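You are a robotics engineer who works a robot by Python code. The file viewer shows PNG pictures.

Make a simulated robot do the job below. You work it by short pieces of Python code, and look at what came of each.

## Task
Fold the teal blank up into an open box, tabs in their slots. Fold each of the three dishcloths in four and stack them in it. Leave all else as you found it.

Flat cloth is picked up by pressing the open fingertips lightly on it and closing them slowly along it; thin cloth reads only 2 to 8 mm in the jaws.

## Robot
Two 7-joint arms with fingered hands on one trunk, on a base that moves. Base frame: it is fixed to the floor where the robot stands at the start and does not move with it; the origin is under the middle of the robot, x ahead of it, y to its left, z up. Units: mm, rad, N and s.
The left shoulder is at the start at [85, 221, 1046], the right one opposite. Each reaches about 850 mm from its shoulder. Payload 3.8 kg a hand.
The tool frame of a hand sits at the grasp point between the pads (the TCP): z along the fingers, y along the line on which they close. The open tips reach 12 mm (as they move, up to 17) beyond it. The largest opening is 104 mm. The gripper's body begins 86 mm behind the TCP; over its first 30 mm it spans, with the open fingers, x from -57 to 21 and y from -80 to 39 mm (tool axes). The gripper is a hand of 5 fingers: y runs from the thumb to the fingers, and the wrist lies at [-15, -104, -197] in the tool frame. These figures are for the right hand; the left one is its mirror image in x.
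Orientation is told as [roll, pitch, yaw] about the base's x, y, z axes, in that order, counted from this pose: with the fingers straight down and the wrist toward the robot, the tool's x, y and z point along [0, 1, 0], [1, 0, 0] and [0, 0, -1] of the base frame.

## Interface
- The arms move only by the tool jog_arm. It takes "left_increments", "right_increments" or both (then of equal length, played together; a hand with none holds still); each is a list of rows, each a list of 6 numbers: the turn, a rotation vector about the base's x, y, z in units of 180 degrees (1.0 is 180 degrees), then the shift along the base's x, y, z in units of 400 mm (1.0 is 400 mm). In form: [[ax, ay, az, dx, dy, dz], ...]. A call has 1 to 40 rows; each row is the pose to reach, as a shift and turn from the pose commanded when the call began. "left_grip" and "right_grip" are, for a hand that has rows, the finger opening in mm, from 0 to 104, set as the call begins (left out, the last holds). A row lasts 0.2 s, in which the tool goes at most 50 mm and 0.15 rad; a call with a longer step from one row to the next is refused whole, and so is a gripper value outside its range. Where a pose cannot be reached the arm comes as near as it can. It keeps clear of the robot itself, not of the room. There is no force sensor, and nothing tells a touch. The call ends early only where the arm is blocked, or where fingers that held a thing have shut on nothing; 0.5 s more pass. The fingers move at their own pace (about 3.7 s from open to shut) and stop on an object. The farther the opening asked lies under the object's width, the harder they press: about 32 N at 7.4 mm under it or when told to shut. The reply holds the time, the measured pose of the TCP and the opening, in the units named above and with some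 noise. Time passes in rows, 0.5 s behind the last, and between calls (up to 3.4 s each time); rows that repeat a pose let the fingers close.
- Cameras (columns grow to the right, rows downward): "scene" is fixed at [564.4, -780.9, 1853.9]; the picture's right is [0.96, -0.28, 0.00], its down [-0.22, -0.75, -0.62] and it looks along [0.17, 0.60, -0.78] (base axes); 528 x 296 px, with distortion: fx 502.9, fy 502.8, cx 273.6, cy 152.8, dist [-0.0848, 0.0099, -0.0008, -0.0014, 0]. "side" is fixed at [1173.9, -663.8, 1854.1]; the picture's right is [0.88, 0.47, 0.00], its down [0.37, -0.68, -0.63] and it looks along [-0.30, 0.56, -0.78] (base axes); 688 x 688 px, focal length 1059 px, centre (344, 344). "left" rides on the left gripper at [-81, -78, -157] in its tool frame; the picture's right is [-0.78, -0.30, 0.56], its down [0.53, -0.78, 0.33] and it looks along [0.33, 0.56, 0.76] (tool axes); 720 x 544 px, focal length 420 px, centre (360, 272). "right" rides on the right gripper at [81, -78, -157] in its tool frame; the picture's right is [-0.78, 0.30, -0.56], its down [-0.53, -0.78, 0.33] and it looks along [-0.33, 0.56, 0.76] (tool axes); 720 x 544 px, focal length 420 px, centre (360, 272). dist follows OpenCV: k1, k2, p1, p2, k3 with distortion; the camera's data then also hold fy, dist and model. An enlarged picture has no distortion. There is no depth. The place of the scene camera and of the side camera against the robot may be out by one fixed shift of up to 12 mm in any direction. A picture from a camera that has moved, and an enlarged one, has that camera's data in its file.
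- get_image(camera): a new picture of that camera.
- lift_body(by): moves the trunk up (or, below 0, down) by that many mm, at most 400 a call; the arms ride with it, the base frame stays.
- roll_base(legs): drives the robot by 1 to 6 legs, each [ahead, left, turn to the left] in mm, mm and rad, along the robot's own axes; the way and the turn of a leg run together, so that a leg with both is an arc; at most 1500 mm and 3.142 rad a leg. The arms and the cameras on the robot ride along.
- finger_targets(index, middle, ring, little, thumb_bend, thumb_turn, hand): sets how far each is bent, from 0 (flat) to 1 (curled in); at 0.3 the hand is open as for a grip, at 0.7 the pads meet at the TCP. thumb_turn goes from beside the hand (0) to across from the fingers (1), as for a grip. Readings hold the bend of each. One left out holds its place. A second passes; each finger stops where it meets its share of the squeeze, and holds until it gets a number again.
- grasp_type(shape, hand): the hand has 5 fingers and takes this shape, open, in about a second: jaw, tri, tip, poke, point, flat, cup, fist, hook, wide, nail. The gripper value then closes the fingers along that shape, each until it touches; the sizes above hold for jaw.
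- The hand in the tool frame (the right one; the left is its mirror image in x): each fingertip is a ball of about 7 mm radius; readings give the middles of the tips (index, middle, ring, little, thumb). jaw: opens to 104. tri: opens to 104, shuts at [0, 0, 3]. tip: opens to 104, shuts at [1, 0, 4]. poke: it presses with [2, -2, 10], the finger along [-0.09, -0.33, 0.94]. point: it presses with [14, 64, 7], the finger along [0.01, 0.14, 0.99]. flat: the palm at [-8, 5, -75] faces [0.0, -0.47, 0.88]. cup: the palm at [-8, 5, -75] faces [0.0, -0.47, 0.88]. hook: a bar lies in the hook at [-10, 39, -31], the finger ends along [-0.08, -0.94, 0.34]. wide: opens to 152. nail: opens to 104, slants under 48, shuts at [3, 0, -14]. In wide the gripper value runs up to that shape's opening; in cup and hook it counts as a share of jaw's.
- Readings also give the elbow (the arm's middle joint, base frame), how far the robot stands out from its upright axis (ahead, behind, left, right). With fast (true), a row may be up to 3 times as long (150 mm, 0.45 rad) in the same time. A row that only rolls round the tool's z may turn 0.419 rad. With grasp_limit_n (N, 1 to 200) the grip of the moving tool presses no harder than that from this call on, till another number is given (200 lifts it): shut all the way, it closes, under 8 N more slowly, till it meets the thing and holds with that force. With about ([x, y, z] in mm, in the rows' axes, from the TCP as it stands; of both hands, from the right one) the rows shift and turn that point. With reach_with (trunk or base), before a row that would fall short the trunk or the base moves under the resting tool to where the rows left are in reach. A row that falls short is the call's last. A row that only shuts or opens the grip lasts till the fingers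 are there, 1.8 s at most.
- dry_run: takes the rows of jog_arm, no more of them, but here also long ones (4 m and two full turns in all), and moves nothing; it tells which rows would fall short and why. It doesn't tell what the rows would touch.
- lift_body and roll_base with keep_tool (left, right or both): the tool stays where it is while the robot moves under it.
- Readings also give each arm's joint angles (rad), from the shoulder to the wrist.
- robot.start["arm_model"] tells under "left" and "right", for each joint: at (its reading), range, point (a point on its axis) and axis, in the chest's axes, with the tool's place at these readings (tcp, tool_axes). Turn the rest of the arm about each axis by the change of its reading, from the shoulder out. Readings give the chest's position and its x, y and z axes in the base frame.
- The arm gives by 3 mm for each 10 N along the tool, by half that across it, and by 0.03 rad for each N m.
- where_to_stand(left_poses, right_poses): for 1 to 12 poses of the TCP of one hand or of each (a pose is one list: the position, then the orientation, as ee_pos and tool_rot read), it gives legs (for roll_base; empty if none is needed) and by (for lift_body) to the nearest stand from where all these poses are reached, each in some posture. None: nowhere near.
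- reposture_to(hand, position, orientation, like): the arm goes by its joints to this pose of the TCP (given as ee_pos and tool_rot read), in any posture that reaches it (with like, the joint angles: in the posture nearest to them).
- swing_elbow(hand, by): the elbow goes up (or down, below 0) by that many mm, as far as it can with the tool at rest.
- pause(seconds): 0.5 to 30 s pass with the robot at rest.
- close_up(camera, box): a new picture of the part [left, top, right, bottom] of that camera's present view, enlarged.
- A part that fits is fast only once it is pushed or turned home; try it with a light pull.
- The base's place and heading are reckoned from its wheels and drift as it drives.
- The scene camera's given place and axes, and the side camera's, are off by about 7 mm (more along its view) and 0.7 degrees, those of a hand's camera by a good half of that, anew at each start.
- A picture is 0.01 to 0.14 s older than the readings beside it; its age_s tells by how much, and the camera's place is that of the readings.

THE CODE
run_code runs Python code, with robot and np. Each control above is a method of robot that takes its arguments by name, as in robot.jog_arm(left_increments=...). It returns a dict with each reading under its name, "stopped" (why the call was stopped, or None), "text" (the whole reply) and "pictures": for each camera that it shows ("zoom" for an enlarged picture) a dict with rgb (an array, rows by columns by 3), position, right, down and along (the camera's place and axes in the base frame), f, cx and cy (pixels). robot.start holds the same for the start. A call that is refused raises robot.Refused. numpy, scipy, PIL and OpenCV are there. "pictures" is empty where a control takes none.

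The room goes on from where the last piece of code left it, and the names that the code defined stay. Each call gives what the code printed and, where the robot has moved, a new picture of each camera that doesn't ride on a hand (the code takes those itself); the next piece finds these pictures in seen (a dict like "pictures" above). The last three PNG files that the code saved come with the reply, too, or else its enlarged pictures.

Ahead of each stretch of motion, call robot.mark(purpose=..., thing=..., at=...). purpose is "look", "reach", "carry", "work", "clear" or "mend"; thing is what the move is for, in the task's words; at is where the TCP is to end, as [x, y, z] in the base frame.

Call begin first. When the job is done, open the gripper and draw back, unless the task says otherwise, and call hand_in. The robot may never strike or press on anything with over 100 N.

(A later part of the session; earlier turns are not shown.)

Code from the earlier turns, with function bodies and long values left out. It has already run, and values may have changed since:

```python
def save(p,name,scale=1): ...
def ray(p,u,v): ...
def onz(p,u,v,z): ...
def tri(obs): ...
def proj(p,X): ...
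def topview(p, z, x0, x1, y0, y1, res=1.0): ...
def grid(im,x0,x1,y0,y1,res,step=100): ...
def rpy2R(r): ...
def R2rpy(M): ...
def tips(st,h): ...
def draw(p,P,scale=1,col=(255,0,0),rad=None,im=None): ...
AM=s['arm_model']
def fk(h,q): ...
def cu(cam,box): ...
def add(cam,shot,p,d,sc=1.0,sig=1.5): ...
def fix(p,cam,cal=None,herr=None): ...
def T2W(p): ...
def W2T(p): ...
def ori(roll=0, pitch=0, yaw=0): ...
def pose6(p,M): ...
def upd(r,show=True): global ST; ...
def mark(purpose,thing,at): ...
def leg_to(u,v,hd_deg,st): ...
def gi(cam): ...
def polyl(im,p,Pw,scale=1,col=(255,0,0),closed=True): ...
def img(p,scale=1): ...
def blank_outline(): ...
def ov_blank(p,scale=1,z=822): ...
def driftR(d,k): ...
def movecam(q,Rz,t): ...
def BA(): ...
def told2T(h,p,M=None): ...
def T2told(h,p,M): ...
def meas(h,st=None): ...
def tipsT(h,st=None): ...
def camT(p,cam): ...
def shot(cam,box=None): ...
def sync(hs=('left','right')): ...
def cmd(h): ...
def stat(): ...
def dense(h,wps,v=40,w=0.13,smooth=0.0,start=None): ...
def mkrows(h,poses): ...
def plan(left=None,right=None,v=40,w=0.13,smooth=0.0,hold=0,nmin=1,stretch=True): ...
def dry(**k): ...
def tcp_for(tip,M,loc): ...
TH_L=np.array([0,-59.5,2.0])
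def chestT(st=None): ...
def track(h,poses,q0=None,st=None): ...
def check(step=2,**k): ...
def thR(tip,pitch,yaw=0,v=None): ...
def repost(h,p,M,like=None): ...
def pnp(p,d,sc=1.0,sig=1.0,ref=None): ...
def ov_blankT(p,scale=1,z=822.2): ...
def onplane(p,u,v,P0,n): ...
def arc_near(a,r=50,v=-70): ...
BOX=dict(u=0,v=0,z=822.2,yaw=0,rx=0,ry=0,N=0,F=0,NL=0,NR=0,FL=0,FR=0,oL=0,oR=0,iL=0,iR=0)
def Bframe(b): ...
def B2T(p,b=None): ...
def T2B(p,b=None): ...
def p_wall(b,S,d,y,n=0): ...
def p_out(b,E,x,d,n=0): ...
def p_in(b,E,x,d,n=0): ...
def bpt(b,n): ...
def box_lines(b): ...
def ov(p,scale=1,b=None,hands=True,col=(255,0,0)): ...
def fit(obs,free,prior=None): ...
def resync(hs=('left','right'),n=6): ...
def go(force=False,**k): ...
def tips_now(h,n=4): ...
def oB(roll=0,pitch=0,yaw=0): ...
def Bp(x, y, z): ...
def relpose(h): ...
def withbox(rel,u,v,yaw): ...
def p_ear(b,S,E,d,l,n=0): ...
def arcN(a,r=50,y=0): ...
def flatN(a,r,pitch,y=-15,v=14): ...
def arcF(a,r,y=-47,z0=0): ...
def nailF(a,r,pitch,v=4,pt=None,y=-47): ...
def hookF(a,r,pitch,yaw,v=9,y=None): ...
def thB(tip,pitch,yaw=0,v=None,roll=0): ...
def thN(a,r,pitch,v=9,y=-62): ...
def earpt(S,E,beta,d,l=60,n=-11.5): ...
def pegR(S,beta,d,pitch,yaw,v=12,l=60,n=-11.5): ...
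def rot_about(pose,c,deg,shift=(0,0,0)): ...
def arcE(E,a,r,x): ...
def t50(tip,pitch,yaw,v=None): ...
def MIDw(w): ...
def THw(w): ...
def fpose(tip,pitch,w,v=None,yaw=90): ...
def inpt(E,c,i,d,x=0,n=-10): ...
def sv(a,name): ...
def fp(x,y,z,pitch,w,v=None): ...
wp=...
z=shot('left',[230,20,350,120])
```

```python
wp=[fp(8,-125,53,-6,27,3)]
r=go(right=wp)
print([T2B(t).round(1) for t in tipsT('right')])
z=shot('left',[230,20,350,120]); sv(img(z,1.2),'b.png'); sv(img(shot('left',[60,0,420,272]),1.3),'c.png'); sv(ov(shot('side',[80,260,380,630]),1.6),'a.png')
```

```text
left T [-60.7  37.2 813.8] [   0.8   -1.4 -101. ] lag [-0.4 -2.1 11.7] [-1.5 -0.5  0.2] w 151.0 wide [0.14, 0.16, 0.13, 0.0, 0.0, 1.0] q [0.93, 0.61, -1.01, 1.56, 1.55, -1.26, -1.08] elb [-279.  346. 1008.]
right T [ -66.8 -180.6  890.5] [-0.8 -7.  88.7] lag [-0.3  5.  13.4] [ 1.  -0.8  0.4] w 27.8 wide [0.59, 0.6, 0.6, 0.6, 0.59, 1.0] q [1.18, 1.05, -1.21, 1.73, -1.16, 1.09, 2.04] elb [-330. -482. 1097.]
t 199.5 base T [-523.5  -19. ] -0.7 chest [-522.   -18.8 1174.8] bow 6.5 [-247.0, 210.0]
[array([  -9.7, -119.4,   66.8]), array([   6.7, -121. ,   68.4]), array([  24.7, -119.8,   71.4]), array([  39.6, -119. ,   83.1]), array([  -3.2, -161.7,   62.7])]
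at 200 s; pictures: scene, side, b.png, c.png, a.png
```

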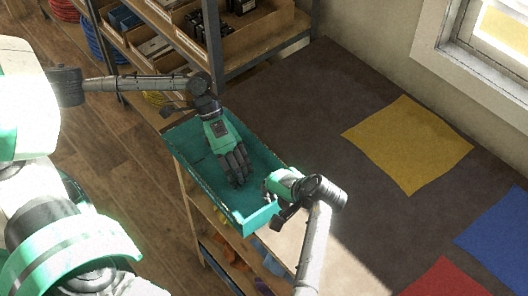

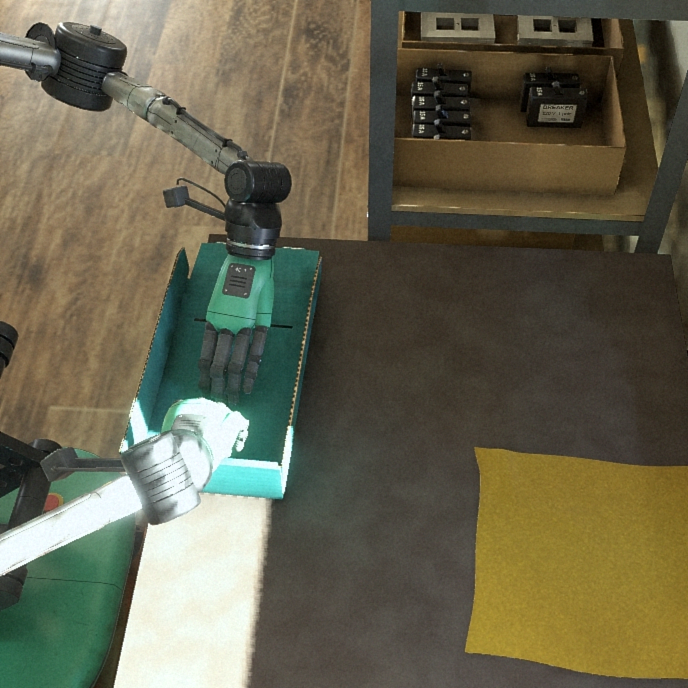

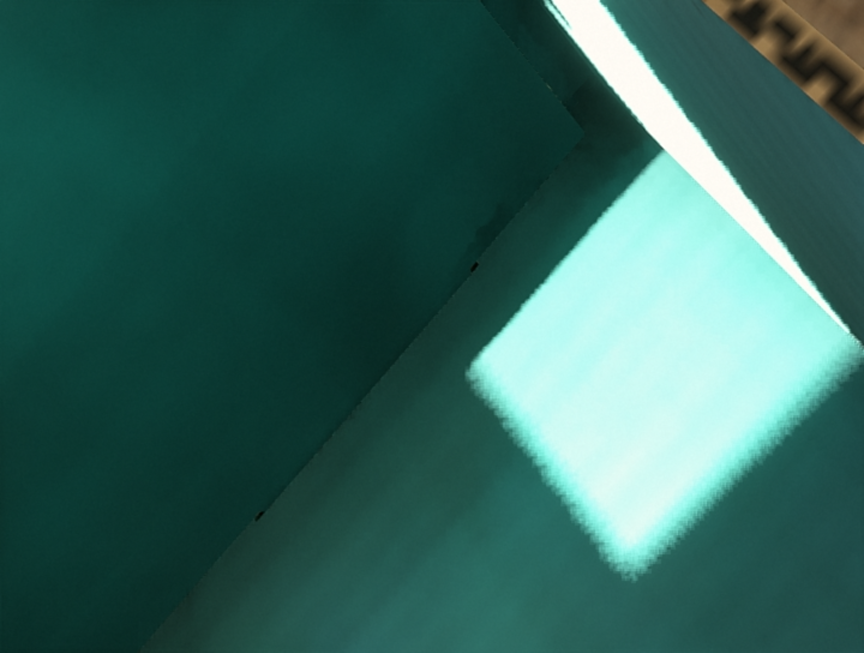

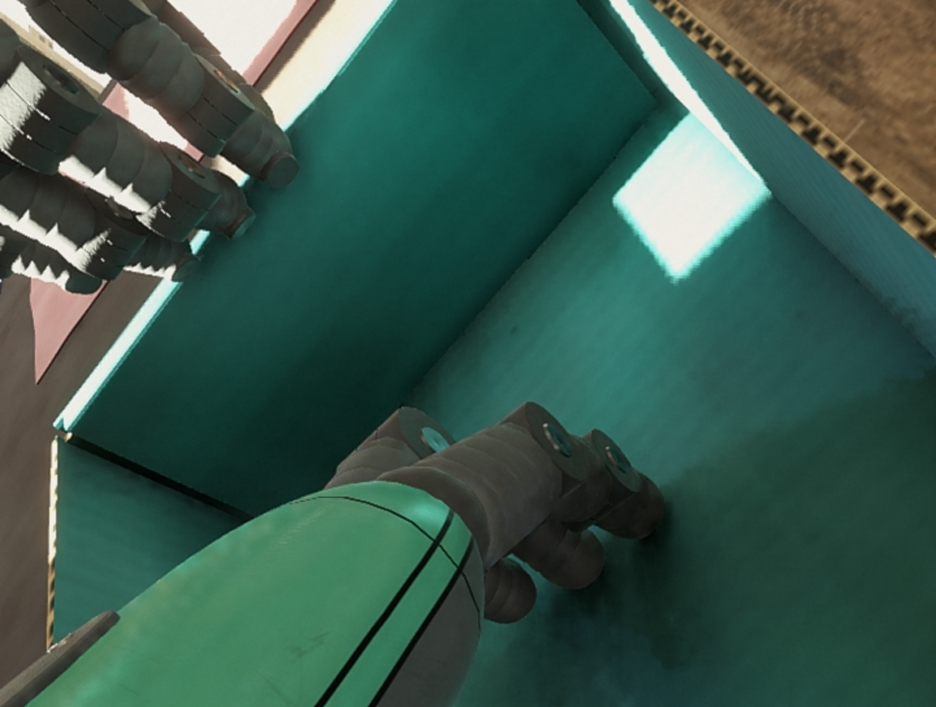

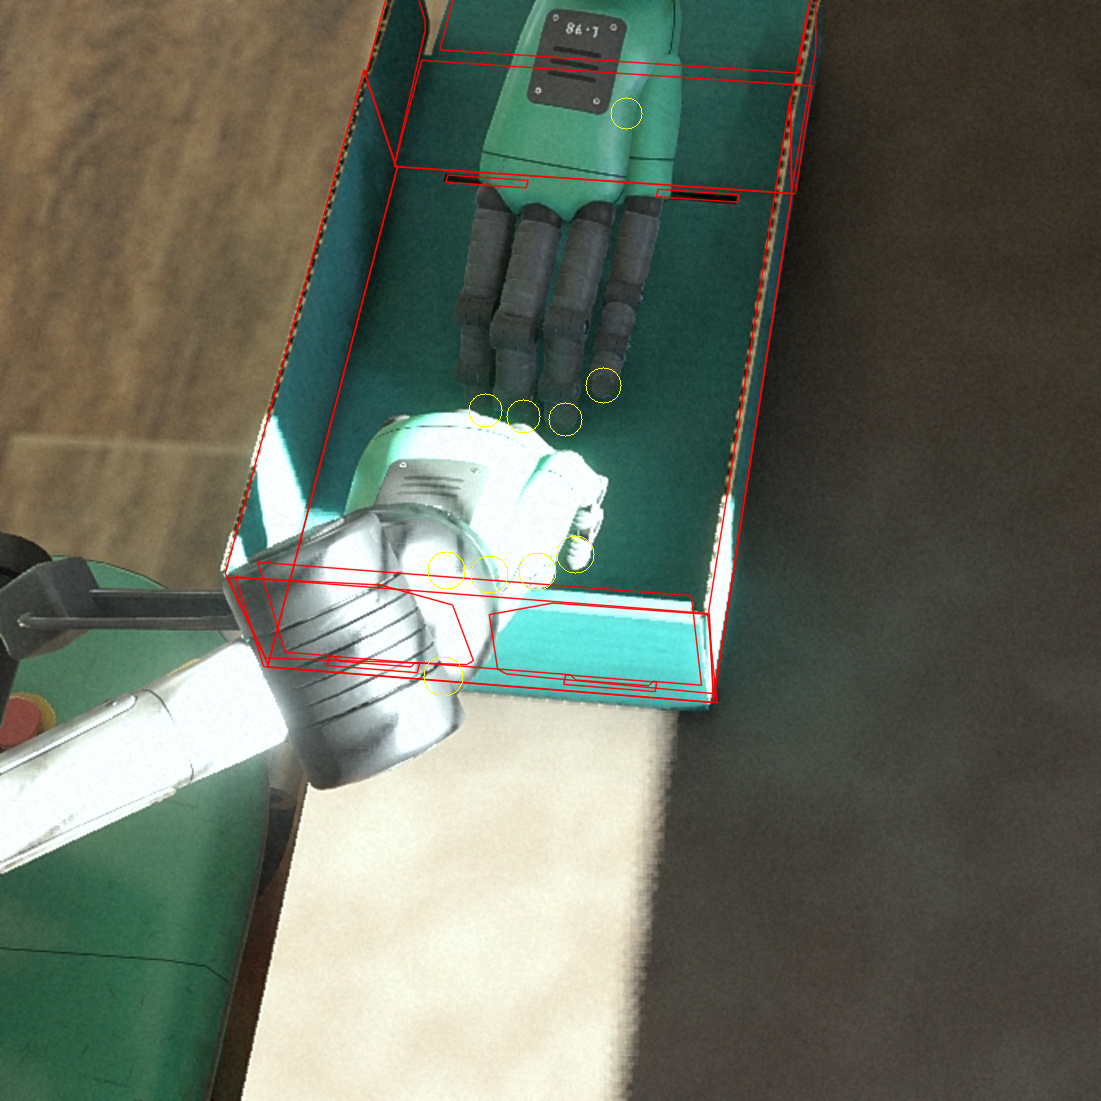

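```python
import linecache
ks=[k for k in linecache.cache if k.startswith('code')]
ks.sort(key=lambda s:int(s[4:]))
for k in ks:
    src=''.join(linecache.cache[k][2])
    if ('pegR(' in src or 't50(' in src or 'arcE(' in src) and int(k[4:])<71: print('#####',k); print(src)
```

```text
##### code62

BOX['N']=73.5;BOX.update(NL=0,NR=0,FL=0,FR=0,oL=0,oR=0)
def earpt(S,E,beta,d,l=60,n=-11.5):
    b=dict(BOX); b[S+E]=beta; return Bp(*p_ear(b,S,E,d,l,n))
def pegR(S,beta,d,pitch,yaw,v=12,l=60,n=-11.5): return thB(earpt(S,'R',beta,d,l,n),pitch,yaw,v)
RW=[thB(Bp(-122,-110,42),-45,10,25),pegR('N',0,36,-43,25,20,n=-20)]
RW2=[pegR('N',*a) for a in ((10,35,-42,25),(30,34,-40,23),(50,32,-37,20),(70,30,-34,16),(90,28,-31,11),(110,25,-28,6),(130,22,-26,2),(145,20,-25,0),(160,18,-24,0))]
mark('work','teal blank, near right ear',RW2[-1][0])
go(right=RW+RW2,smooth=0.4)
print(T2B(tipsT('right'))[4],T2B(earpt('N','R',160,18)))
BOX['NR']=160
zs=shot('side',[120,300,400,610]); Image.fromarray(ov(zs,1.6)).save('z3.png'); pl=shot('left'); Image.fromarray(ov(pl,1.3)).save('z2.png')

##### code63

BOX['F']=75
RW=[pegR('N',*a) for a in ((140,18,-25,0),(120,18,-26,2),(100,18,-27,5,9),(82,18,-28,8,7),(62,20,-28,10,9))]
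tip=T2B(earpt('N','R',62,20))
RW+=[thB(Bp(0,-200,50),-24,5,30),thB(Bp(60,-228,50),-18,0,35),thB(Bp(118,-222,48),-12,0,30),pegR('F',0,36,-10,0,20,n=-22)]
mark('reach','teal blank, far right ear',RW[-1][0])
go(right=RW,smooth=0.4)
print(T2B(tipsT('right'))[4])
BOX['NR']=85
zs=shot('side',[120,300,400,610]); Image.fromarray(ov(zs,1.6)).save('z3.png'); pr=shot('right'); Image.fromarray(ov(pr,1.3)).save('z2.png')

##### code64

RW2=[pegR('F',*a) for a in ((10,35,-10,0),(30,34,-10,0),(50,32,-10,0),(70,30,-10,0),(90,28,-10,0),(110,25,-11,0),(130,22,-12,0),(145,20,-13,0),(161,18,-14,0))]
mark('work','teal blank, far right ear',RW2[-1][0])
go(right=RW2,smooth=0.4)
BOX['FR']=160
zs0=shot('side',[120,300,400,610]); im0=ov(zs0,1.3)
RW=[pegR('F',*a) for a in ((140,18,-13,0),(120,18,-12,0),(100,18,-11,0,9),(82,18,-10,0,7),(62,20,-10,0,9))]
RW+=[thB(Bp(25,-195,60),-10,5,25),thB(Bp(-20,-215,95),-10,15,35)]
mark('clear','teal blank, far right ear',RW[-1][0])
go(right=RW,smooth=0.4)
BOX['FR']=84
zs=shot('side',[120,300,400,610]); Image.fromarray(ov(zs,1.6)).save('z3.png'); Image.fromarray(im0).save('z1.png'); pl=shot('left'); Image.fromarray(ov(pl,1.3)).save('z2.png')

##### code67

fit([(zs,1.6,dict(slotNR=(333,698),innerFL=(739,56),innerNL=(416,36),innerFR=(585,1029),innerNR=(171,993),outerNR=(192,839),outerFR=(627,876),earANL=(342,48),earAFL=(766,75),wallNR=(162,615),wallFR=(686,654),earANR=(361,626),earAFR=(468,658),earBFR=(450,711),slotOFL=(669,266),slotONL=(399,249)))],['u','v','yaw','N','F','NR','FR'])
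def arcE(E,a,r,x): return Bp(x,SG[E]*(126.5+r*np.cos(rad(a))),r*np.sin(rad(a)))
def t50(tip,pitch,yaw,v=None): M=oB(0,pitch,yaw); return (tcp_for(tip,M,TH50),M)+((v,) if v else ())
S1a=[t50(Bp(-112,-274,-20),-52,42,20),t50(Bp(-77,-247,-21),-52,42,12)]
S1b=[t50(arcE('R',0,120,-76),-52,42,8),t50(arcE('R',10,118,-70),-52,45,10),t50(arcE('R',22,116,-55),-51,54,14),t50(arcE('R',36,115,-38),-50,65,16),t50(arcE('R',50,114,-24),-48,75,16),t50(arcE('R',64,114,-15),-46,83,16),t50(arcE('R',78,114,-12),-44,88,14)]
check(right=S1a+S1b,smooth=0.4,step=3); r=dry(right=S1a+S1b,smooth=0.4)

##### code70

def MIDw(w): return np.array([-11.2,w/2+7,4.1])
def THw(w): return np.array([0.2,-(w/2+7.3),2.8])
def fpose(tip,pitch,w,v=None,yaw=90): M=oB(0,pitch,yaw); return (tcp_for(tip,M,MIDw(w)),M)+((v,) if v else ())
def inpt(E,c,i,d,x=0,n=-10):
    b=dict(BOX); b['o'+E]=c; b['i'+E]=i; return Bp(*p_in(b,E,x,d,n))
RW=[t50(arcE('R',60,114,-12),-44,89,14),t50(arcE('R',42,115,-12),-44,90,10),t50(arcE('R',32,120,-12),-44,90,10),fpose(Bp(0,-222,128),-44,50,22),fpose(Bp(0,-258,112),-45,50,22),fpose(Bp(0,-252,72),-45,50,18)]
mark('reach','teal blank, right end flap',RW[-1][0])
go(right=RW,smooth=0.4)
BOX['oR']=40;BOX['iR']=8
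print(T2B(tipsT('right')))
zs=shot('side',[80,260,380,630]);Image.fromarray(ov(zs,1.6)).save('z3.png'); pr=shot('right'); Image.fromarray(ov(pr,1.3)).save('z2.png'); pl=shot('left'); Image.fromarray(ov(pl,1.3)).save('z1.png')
at 200 s; pictures: none, as the robot has not moved
```

```python
BOX.update(N=86,F=89.5,oR=90,iR=180,NR=90,FR=90,NL=0,FL=0,oL=0,iL=0)
def thL(tip,pitch,yaw=0,v=None,roll=0):
    M=oB(roll,pitch,yaw); return (tcp_for(tip,M,TH_L),M)+((v,) if v else ())
def pegL(S,beta,d,pitch,yaw,v=12,l=60,n=-11.5): return thL(earpt(S,'L',beta,d,l,n),pitch,yaw,v)
MRh=oB(0,-1,90)
RW=[fp(8,-121,72,-6,27,8),fp(6,-112,92,-5,27,12),(Bp(-8,-85,98),oB(0,-3,90),14),(Bp(-8,-42,88),MRh,14),(Bp(-8,-35,45),MRh,20),(Bp(-8,-35,14),MRh,12),(Bp(-8,-35,0),MRh,5)]
P,M=cmd('left')
LW=[(P+[0,0,25],M,15),(Bp(-8,110,85),oB(0,-10,-92),30),thL(Bp(-70,195,95),-22,-68,30),thL(Bp(-118,188,75),-30,-50,25),pegL('N',0,36,-33,-45,18,n=-20)]
LW2=[pegL('N',*a) for a in ((10,35,-33,-43),(30,34,-33,-38),(50,32,-32,-32),(70,30,-31,-25),(90,28,-30,-17),(110,25,-28,-10),(130,22,-26,-4),(145,20,-25,0),(161,18,-24,0))]
check(left=LW+LW2,right=RW,smooth=0.5,step=3,stretch=False)
r=dry(left=LW+LW2,smooth=0.5); r=dry(right=RW,smooth=0.5)
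print(AM['left']['range'])
```

```text
left
  0 [-60.  39. 817.] [0.95, 0.61, -1.02, 1.54, 1.55, -1.29, -1.07] err 0.0 elb [-280.  348. 1013.] d 487
  3 [-63.  64. 892.] [0.93, 0.76, -0.87, 1.69, 1.71, -1.28, -0.99] err 0.0 elb [-300.  387. 1029.] d 456
  6 [-91.  94. 930.] [0.69, 1.08, -0.69, 2.02, 1.81, -0.94, -0.8] err 0.0 elb [-375.  451. 1053.] d 382
  9 [-129.  110.  933.] [0.42, 1.51, -0.69, 2.35, 1.77, -0.26, -0.57] err 0.0 elb [-445.  494. 1141.] d 296
  12 [-127.  113.  895.] [-0.23, 1.35, -0.23, 2.36, 0.66, -0.13, 0.35] err 0.0 elb [-475.  488. 1093.] d 292
  15 [-92. 114. 893.] [-0.05, 1.19, -0.33, 2.3, 0.64, -0.27, 0.33] err 0.0 elb [-470.  472. 1050.] d 308
  18 [-58. 103. 892.] [0.03, 0.9, -0.35, 2.28, 0.43, -0.55, 0.38] err 0.0 elb [-467.  427.  979.] d 315
  21 [-35.  78. 887.] [0.09, 0.54, -0.43, 2.25, 0.02, -0.87, 0.5] err 0.0 elb [-459.  342.  912.] d 322
  24 [-42.  47. 876.] [0.11, 0.27, -0.56, 2.21, -0.37, -1.13, 0.62] err 0.0 elb [-457.  265.  884.] d 334
  26 [-60.  32. 870.] [0.08, 0.22, -0.61, 2.21, -0.47, -1.19, 0.65] err 0.0 elb [-466.  250.  881.] d 332
right
  0 [ -66. -184.  885.] [1.18, 1.05, -1.22, 1.73, -1.18, 1.09, 2.05] err 0.0 elb [-336. -479. 1097.] d 449
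  3 [ -68. -174.  912.] [1.23, 1.04, -1.21, 1.77, -1.19, 1.12, 2.13] err 0.0 elb [-331. -478. 1105.] d 440
  6 [ -69. -138.  919.] [1.27, 0.97, -1.24, 1.8, -1.27, 1.11, 2.26] err 0.0 elb [-312. -464. 1104.] d 433
  9 [-69. -98. 914.] [1.3, 0.86, -1.28, 1.79, -1.36, 1.1, 2.38] err 0.0 elb [-288. -442. 1100.] d 435
  12 [-68. -76. 876.] [1.27, 0.79, -1.33, 1.74, -1.43, 1.03, 2.39] err 0.0 elb [-279. -427. 1085.] d 445
  15 [-68. -75. 838.] [1.21, 0.76, -1.36, 1.7, -1.46, 0.98, 2.34] err 0.0 elb [-280. -421. 1071.] d 455
  18 [-68. -75. 822.] [1.19, 0.75, -1.37, 1.67, -1.47, 0.96, 2.32] err 0.0 elb [-281. -419. 1065.] d 460
  21 [-68. -75. 822.] [1.19, 0.75, -1.37, 1.67, -1.47, 0.96, 2.32] err 0.0 elb [-281. -419. 1065.] d 460
  24 [-68. -75. 822.] [1.19, 0.75, -1.37, 1.67, -1.47, 0.96, 2.32] err 0.0 elb [-281. -419. 1065.] d 460
  26 [-68. -75. 822.] [1.19, 0.75, -1.37, 1.67, -1.47, 0.96, 2.32] err 0.0 elb [-281. -419. 1065.] d 460
27 rows: every row is in reach
left fingertips at the last pose, as now bent (base frame): [[715.0, 6.0, 917.0], [709.0, 22.0, 917.0], [701.0, 37.0, 920.0], [682.0, 47.0, 935.0], [571.0, -47.0, 852.0]]
19 rows: every row is in reach
right fingertips at the last pose, as now bent (base frame): [[676.0, -95.0, 821.0], [692.0, -89.0, 822.0], [707.0, -82.0, 825.0], [721.0, -74.0, 837.0], [698.0, -131.0, 821.0]]
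[[-1.15192, 2.96706], [-0.40143, 2.56563], [-2.56563, 2.56563], [0.03491, 2.51327], [-2.86234, 2.86234], [-2.00713, 2.00713], [-3.00197, 3.00197]]
at 200 s; pictures: scene, side
```

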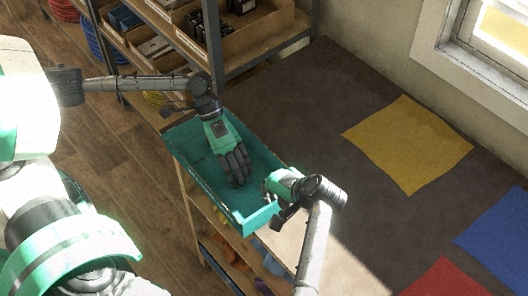

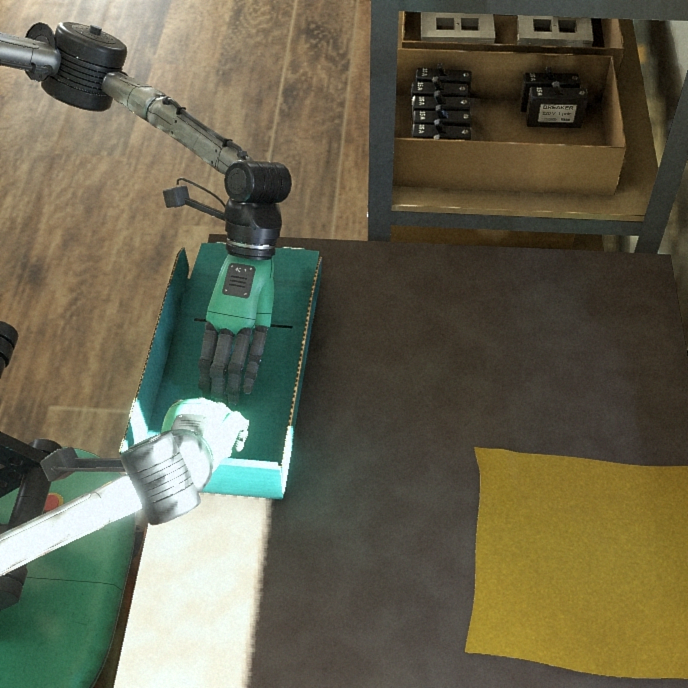

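```python
mark('clear','teal blank: right tabs',RW[1][0])
go(right=[fp(8,-121,70,-6,27,9),fp(7,-118,82,-6,27,10)],show=False)
z=shot('left',[230,20,350,120]); sv(img(z,1.2),'b.png')
```

```text
at 201 s; pictures: scene, side, b.png
```

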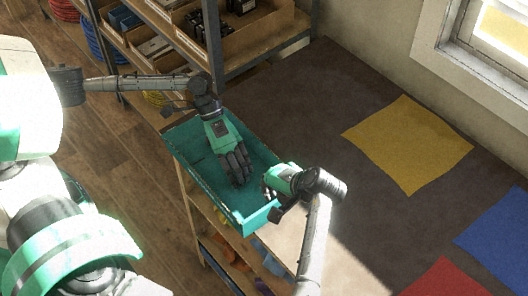

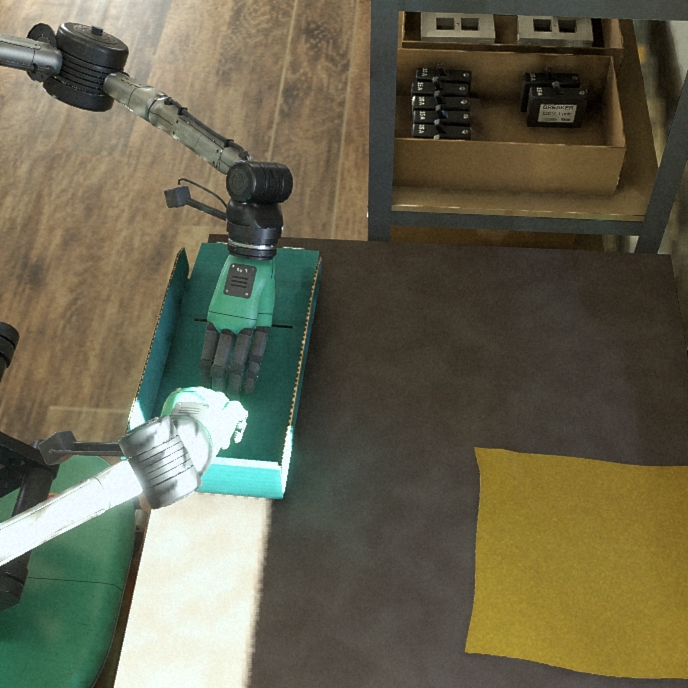

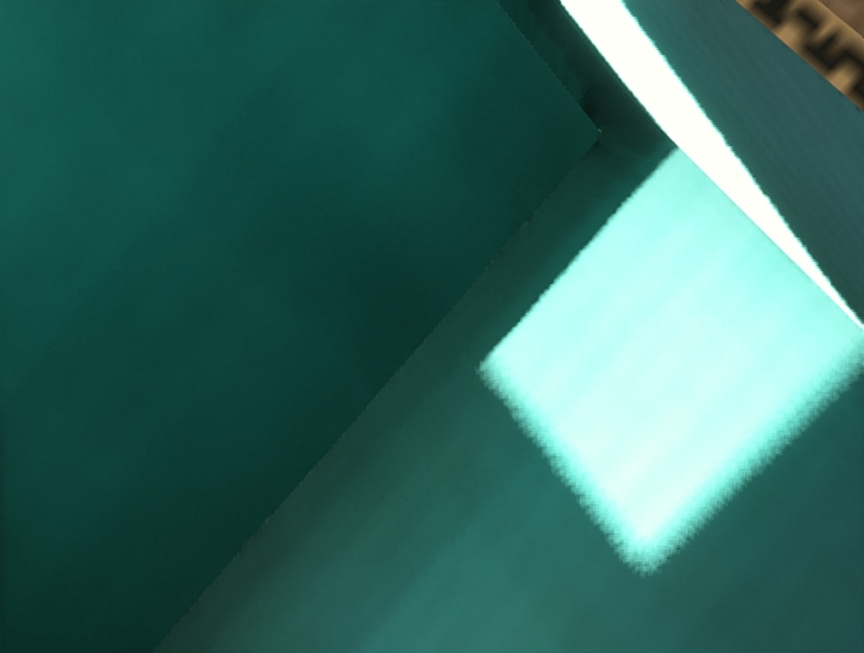

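```python
RW=[fp(4,-108,97,-5,35,14),(Bp(-8,-85,98),oB(0,-3,90),14),(Bp(-8,-42,88),MRh,15),(Bp(-8,-35,45),MRh,20),(Bp(-8,-35,14),MRh,12),(Bp(-8,-35,-1),MRh,5)]
mark('reach','teal blank: near left ear',LW[-1][0])
go(left=LW,right=RW,lg=104,rg=104,smooth=0.5)
print(T2B(tipsT('right')).round(1),T2B(tipsT('left')).round(1))
ps=shot('side',[80,190,380,530]); pr=shot('right'); pl=shot('left')
sv(ov(ps,1.6),'a.png'); sv(ov(pl,1.3),'b.png'); sv(ov(pr,1.3),'c.png')
```

```text
left T [-129.2  112.5  894.1] [ -0.2 -33.1 -46.8] lag [-0.9 -0.1  1.3] [-0.2  0.1 -0.2] w 99.0 wide [0.31, 0.3, 0.3, 0.3, 0.34, 0.97] q [-0.37, 0.9, 0.02, 2.38, 1.24, -0.48, -0.48] elb [-533.  429.  996.]
right T [-67.1 -73.6 832.8] [-0.8 -2.3 88.2] lag [ 0.8  1.2 11.6] [ 1.3 -0.8 -0.1] w 103.2 wide [0.31, 0.31, 0.3, 0.32, 0.3, 0.97] q [1.21, 0.77, -1.38, 1.7, -1.45, 0.94, 2.32] elb [-276. -426. 1070.]
t 205.9 base T [-523.5  -19. ] -0.7 chest [-520.9  -20.8 1174.5] bow 6.6 [-247.0, 210.0]
[[-12.4  23.    9.2]
 [  4.   24.4   8.7]
 [ 19.7  26.   12.5]
 [ 34.9  20.1  31.1]
 [ -7.  -93.    7.4]] [[ -43.9  109.9  102. ]
 [ -30.8  121.4  101.2]
 [ -20.9  133.2  104.1]
 [ -18.1  154.7  118.9]
 [-107.8  183.9   38. ]]
at 206 s; pictures: scene, side, a.png, b.png, c.png
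```

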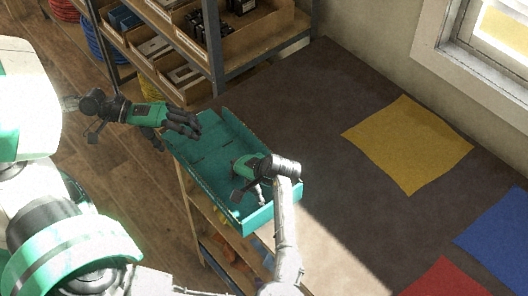

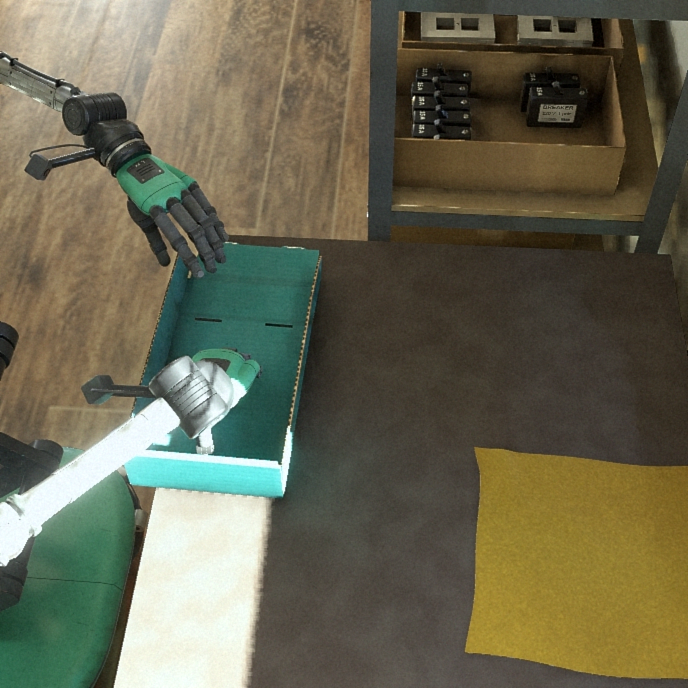

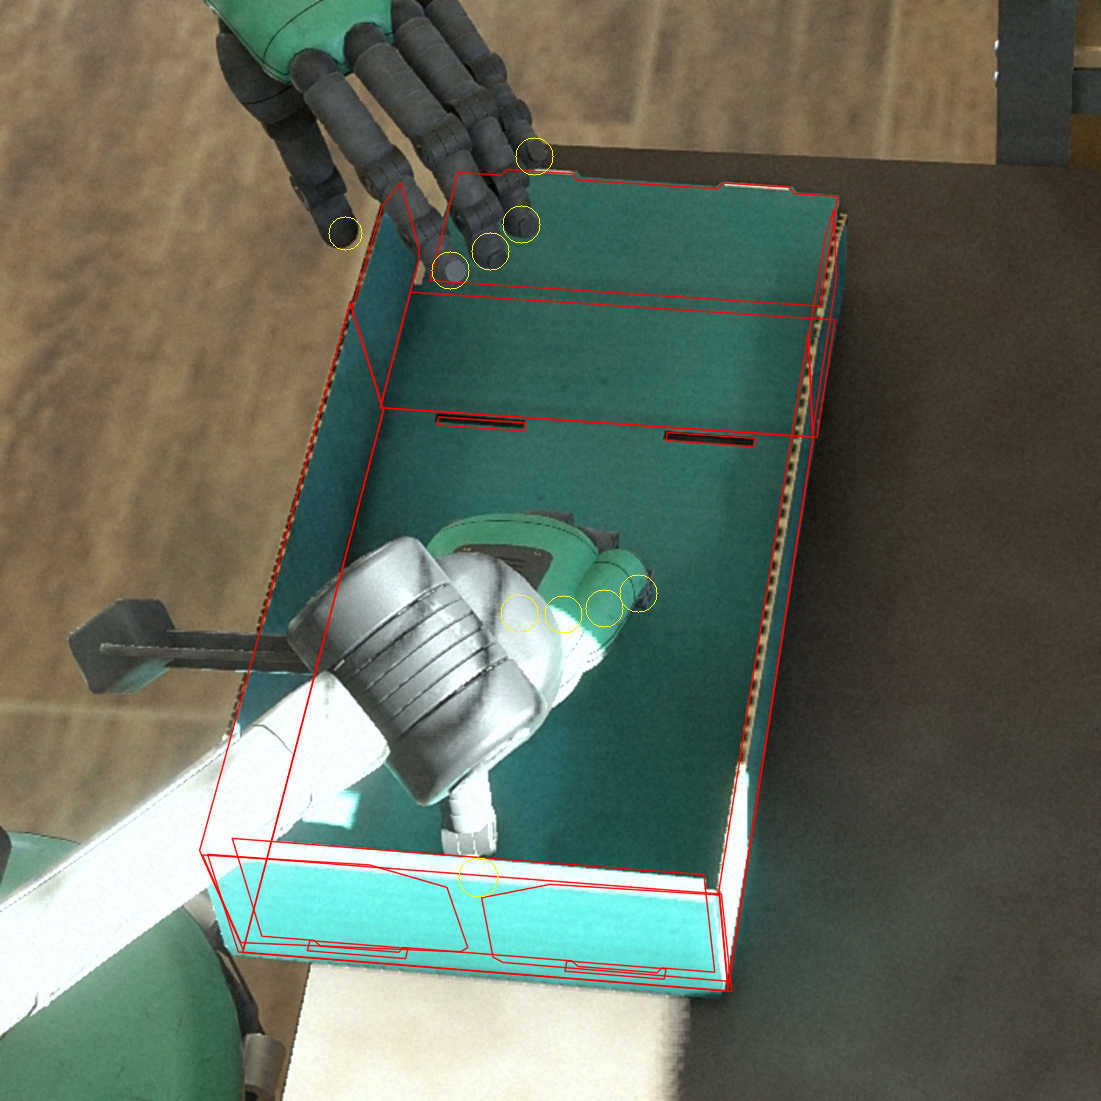

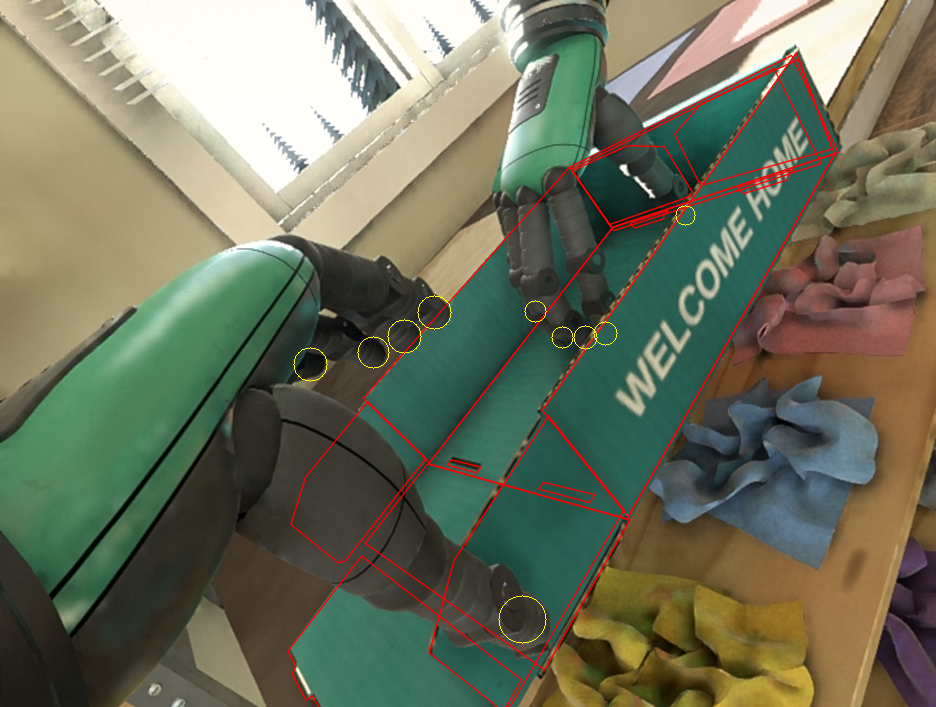

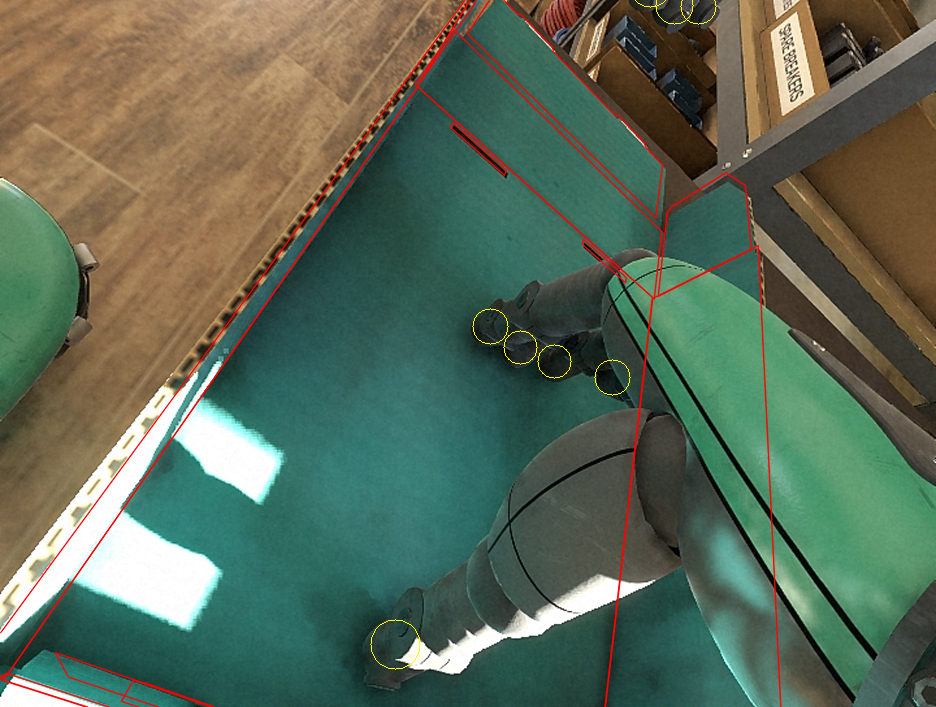

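```python
z=shot('left',[450,120,570,210]); sv(img(z,1.2),'b.png')
print(tips_now('left').round(1))
mark('work','teal blank: near left ear',LW2[-1][0])
go(left=LW2,smooth=0.4)
print(T2B(tipsT('left'))[4],T2B(earpt('N','L',161,18)))
BOX['NL']=160
ps=shot('side',[80,190,380,530]); pr=shot('right')
sv(ov(ps,1.6),'a.png'); sv(ov(pr,1.3),'c.png')
```

```text
[[ -6.8  58.7   0.9]
 [ 10.5  59.1   3.2]
 [ 26.2  59.   -0.5]
 [ 42.6  57.  -19.6]
 [ -0.5 -59.4   1.4]]
left T [-60.8  31.4 871. ] [ -0.1 -24.2  -1.7] lag [-0.6 -0.7  0.7] [-0.1 -0.2  0. ] w 94.8 wide [0.31, 0.3, 0.3, 0.3, 0.38, 0.97] q [-0.01, 0.09, -0.55, 2.22, -0.52, -1.13, 0.53] elb [-489.  213.  878.]
right T [-67.  -74.9 832.7] [-0.7 -1.8 88.4] lag [ 1.  -0.2 11.5] [ 0.8 -0.7  0.1] w 96.0 wide [0.31, 0.3, 0.3, 0.31, 0.36, 0.97] q [1.22, 0.77, -1.38, 1.69, -1.45, 0.95, 2.32] elb [-275. -425. 1071.]
t 210.2 base T [-523.5  -19. ] -0.7 chest [-520.9  -21.1 1175.3] bow 6.5 [-247.0, 210.0]
[-53.3  70.5  24.3] [-57.1  72.   22.1]
at 210 s; pictures: scene, side, b.png, a.png, c.png
```

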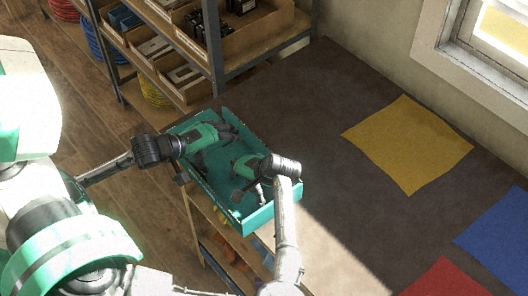

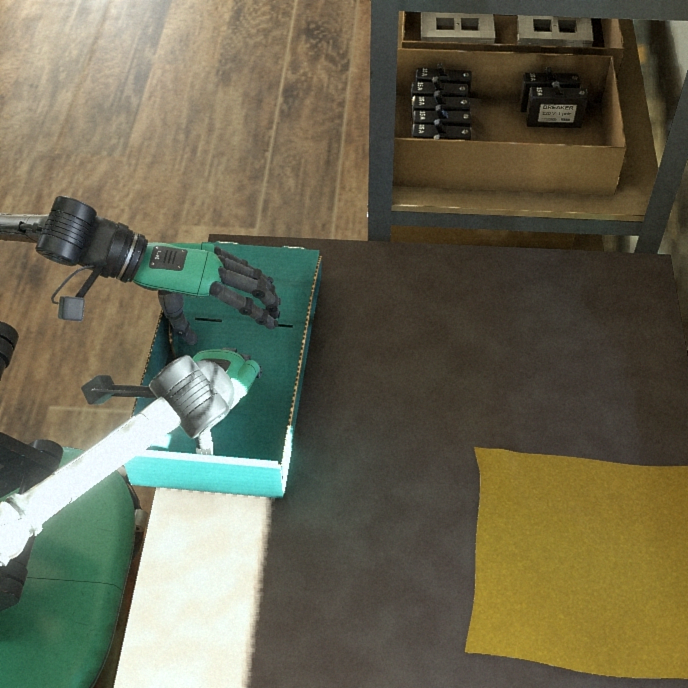

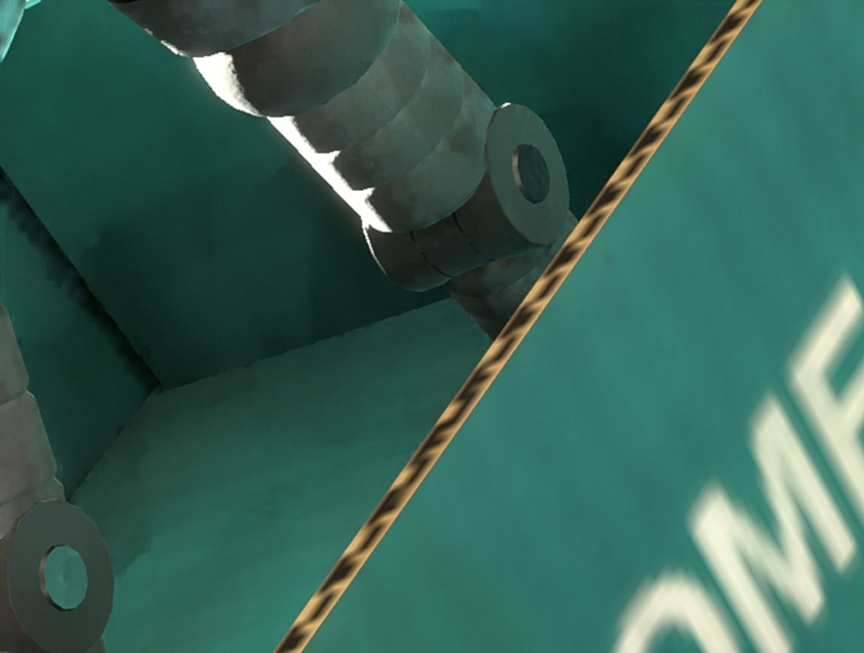

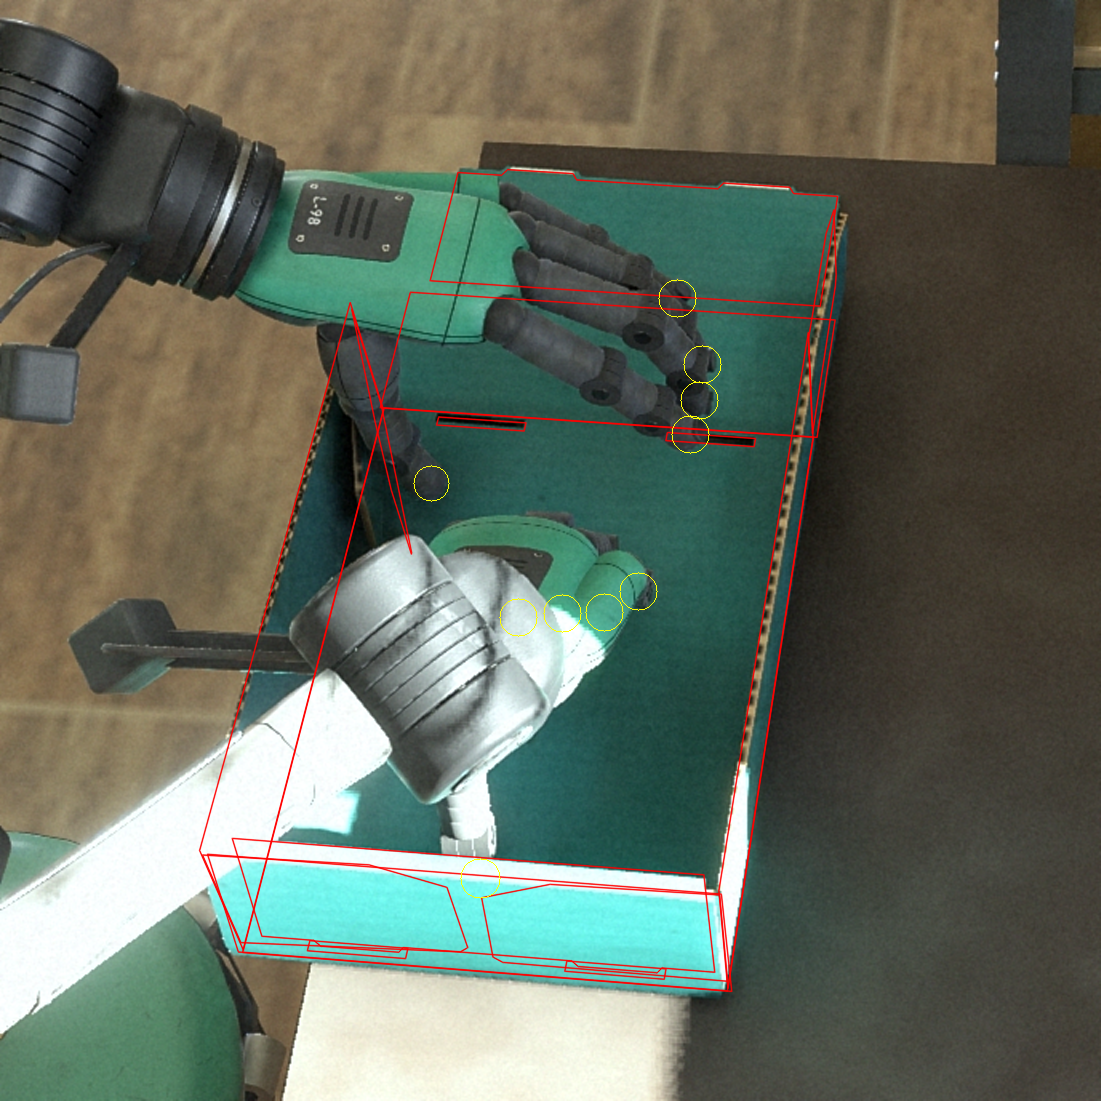

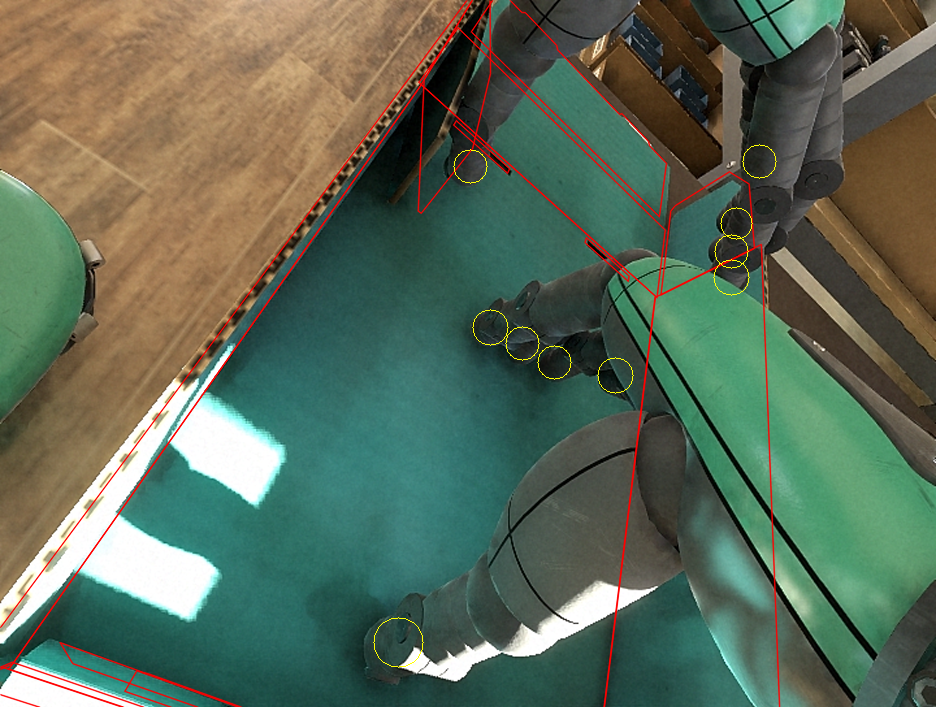

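```python
LW=[pegL('N',*a) for a in ((140,18,-25,0),(120,18,-26,-2),(100,18,-27,-5,9),(82,18,-28,-8,7),(62,20,-28,-10,9))]
LW+=[thL(Bp(0,180,55),-22,-5,30),thL(Bp(55,190,82),-16,0,35),thL(Bp(100,188,82),-12,0,30),thL(Bp(114,184,62),-10,0,20),pegL('F',0,36,-10,0,18,n=-22)]
mark('reach','teal blank: far left ear',LW[-1][0])
go(left=LW,smooth=0.4)
print(T2B(tipsT('left')).round(1))
BOX['NL']=87
ps=shot('side',[130,150,430,490]); pr=shot('right')
sv(ov(ps,1.6),'a.png'); sv(ov(pr,1.3),'c.png')
```

```text
left T [112.6 140.6 872.2] [  0.2 -10.   -2. ] lag [-0.7  0.7 -0.1] [ 0.2 -0.  -0.2] w 105.2 wide [0.31, 0.3, 0.3, 0.3, 0.33, 0.97] q [0.63, 0.28, -0.37, 1.62, 0.16, -1.23, 0.37] elb [-311.  268.  936.]
right T [-66.8 -72.7 832.1] [-0.6 -1.7 88.1] lag [ 1.2  2.  10.9] [ 0.7 -0.6 -0.2] w 102.0 wide [0.32, 0.31, 0.3, 0.31, 0.31, 0.97] q [1.22, 0.76, -1.38, 1.7, -1.46, 0.95, 2.33] elb [-275. -425. 1071.]
t 214.2 base T [-523.5  -19. ] -0.7 chest [-520.3  -19.8 1174.4] bow 6.6 [-247.0, 210.0]
[[224.2 178.9  57.9]
 [225.  196.3  56.8]
 [224.9 211.6  60.1]
 [218.5 228.6  79. ]
 [108.1 185.5  37.5]]
at 214 s; pictures: scene, side, a.png, c.png
```

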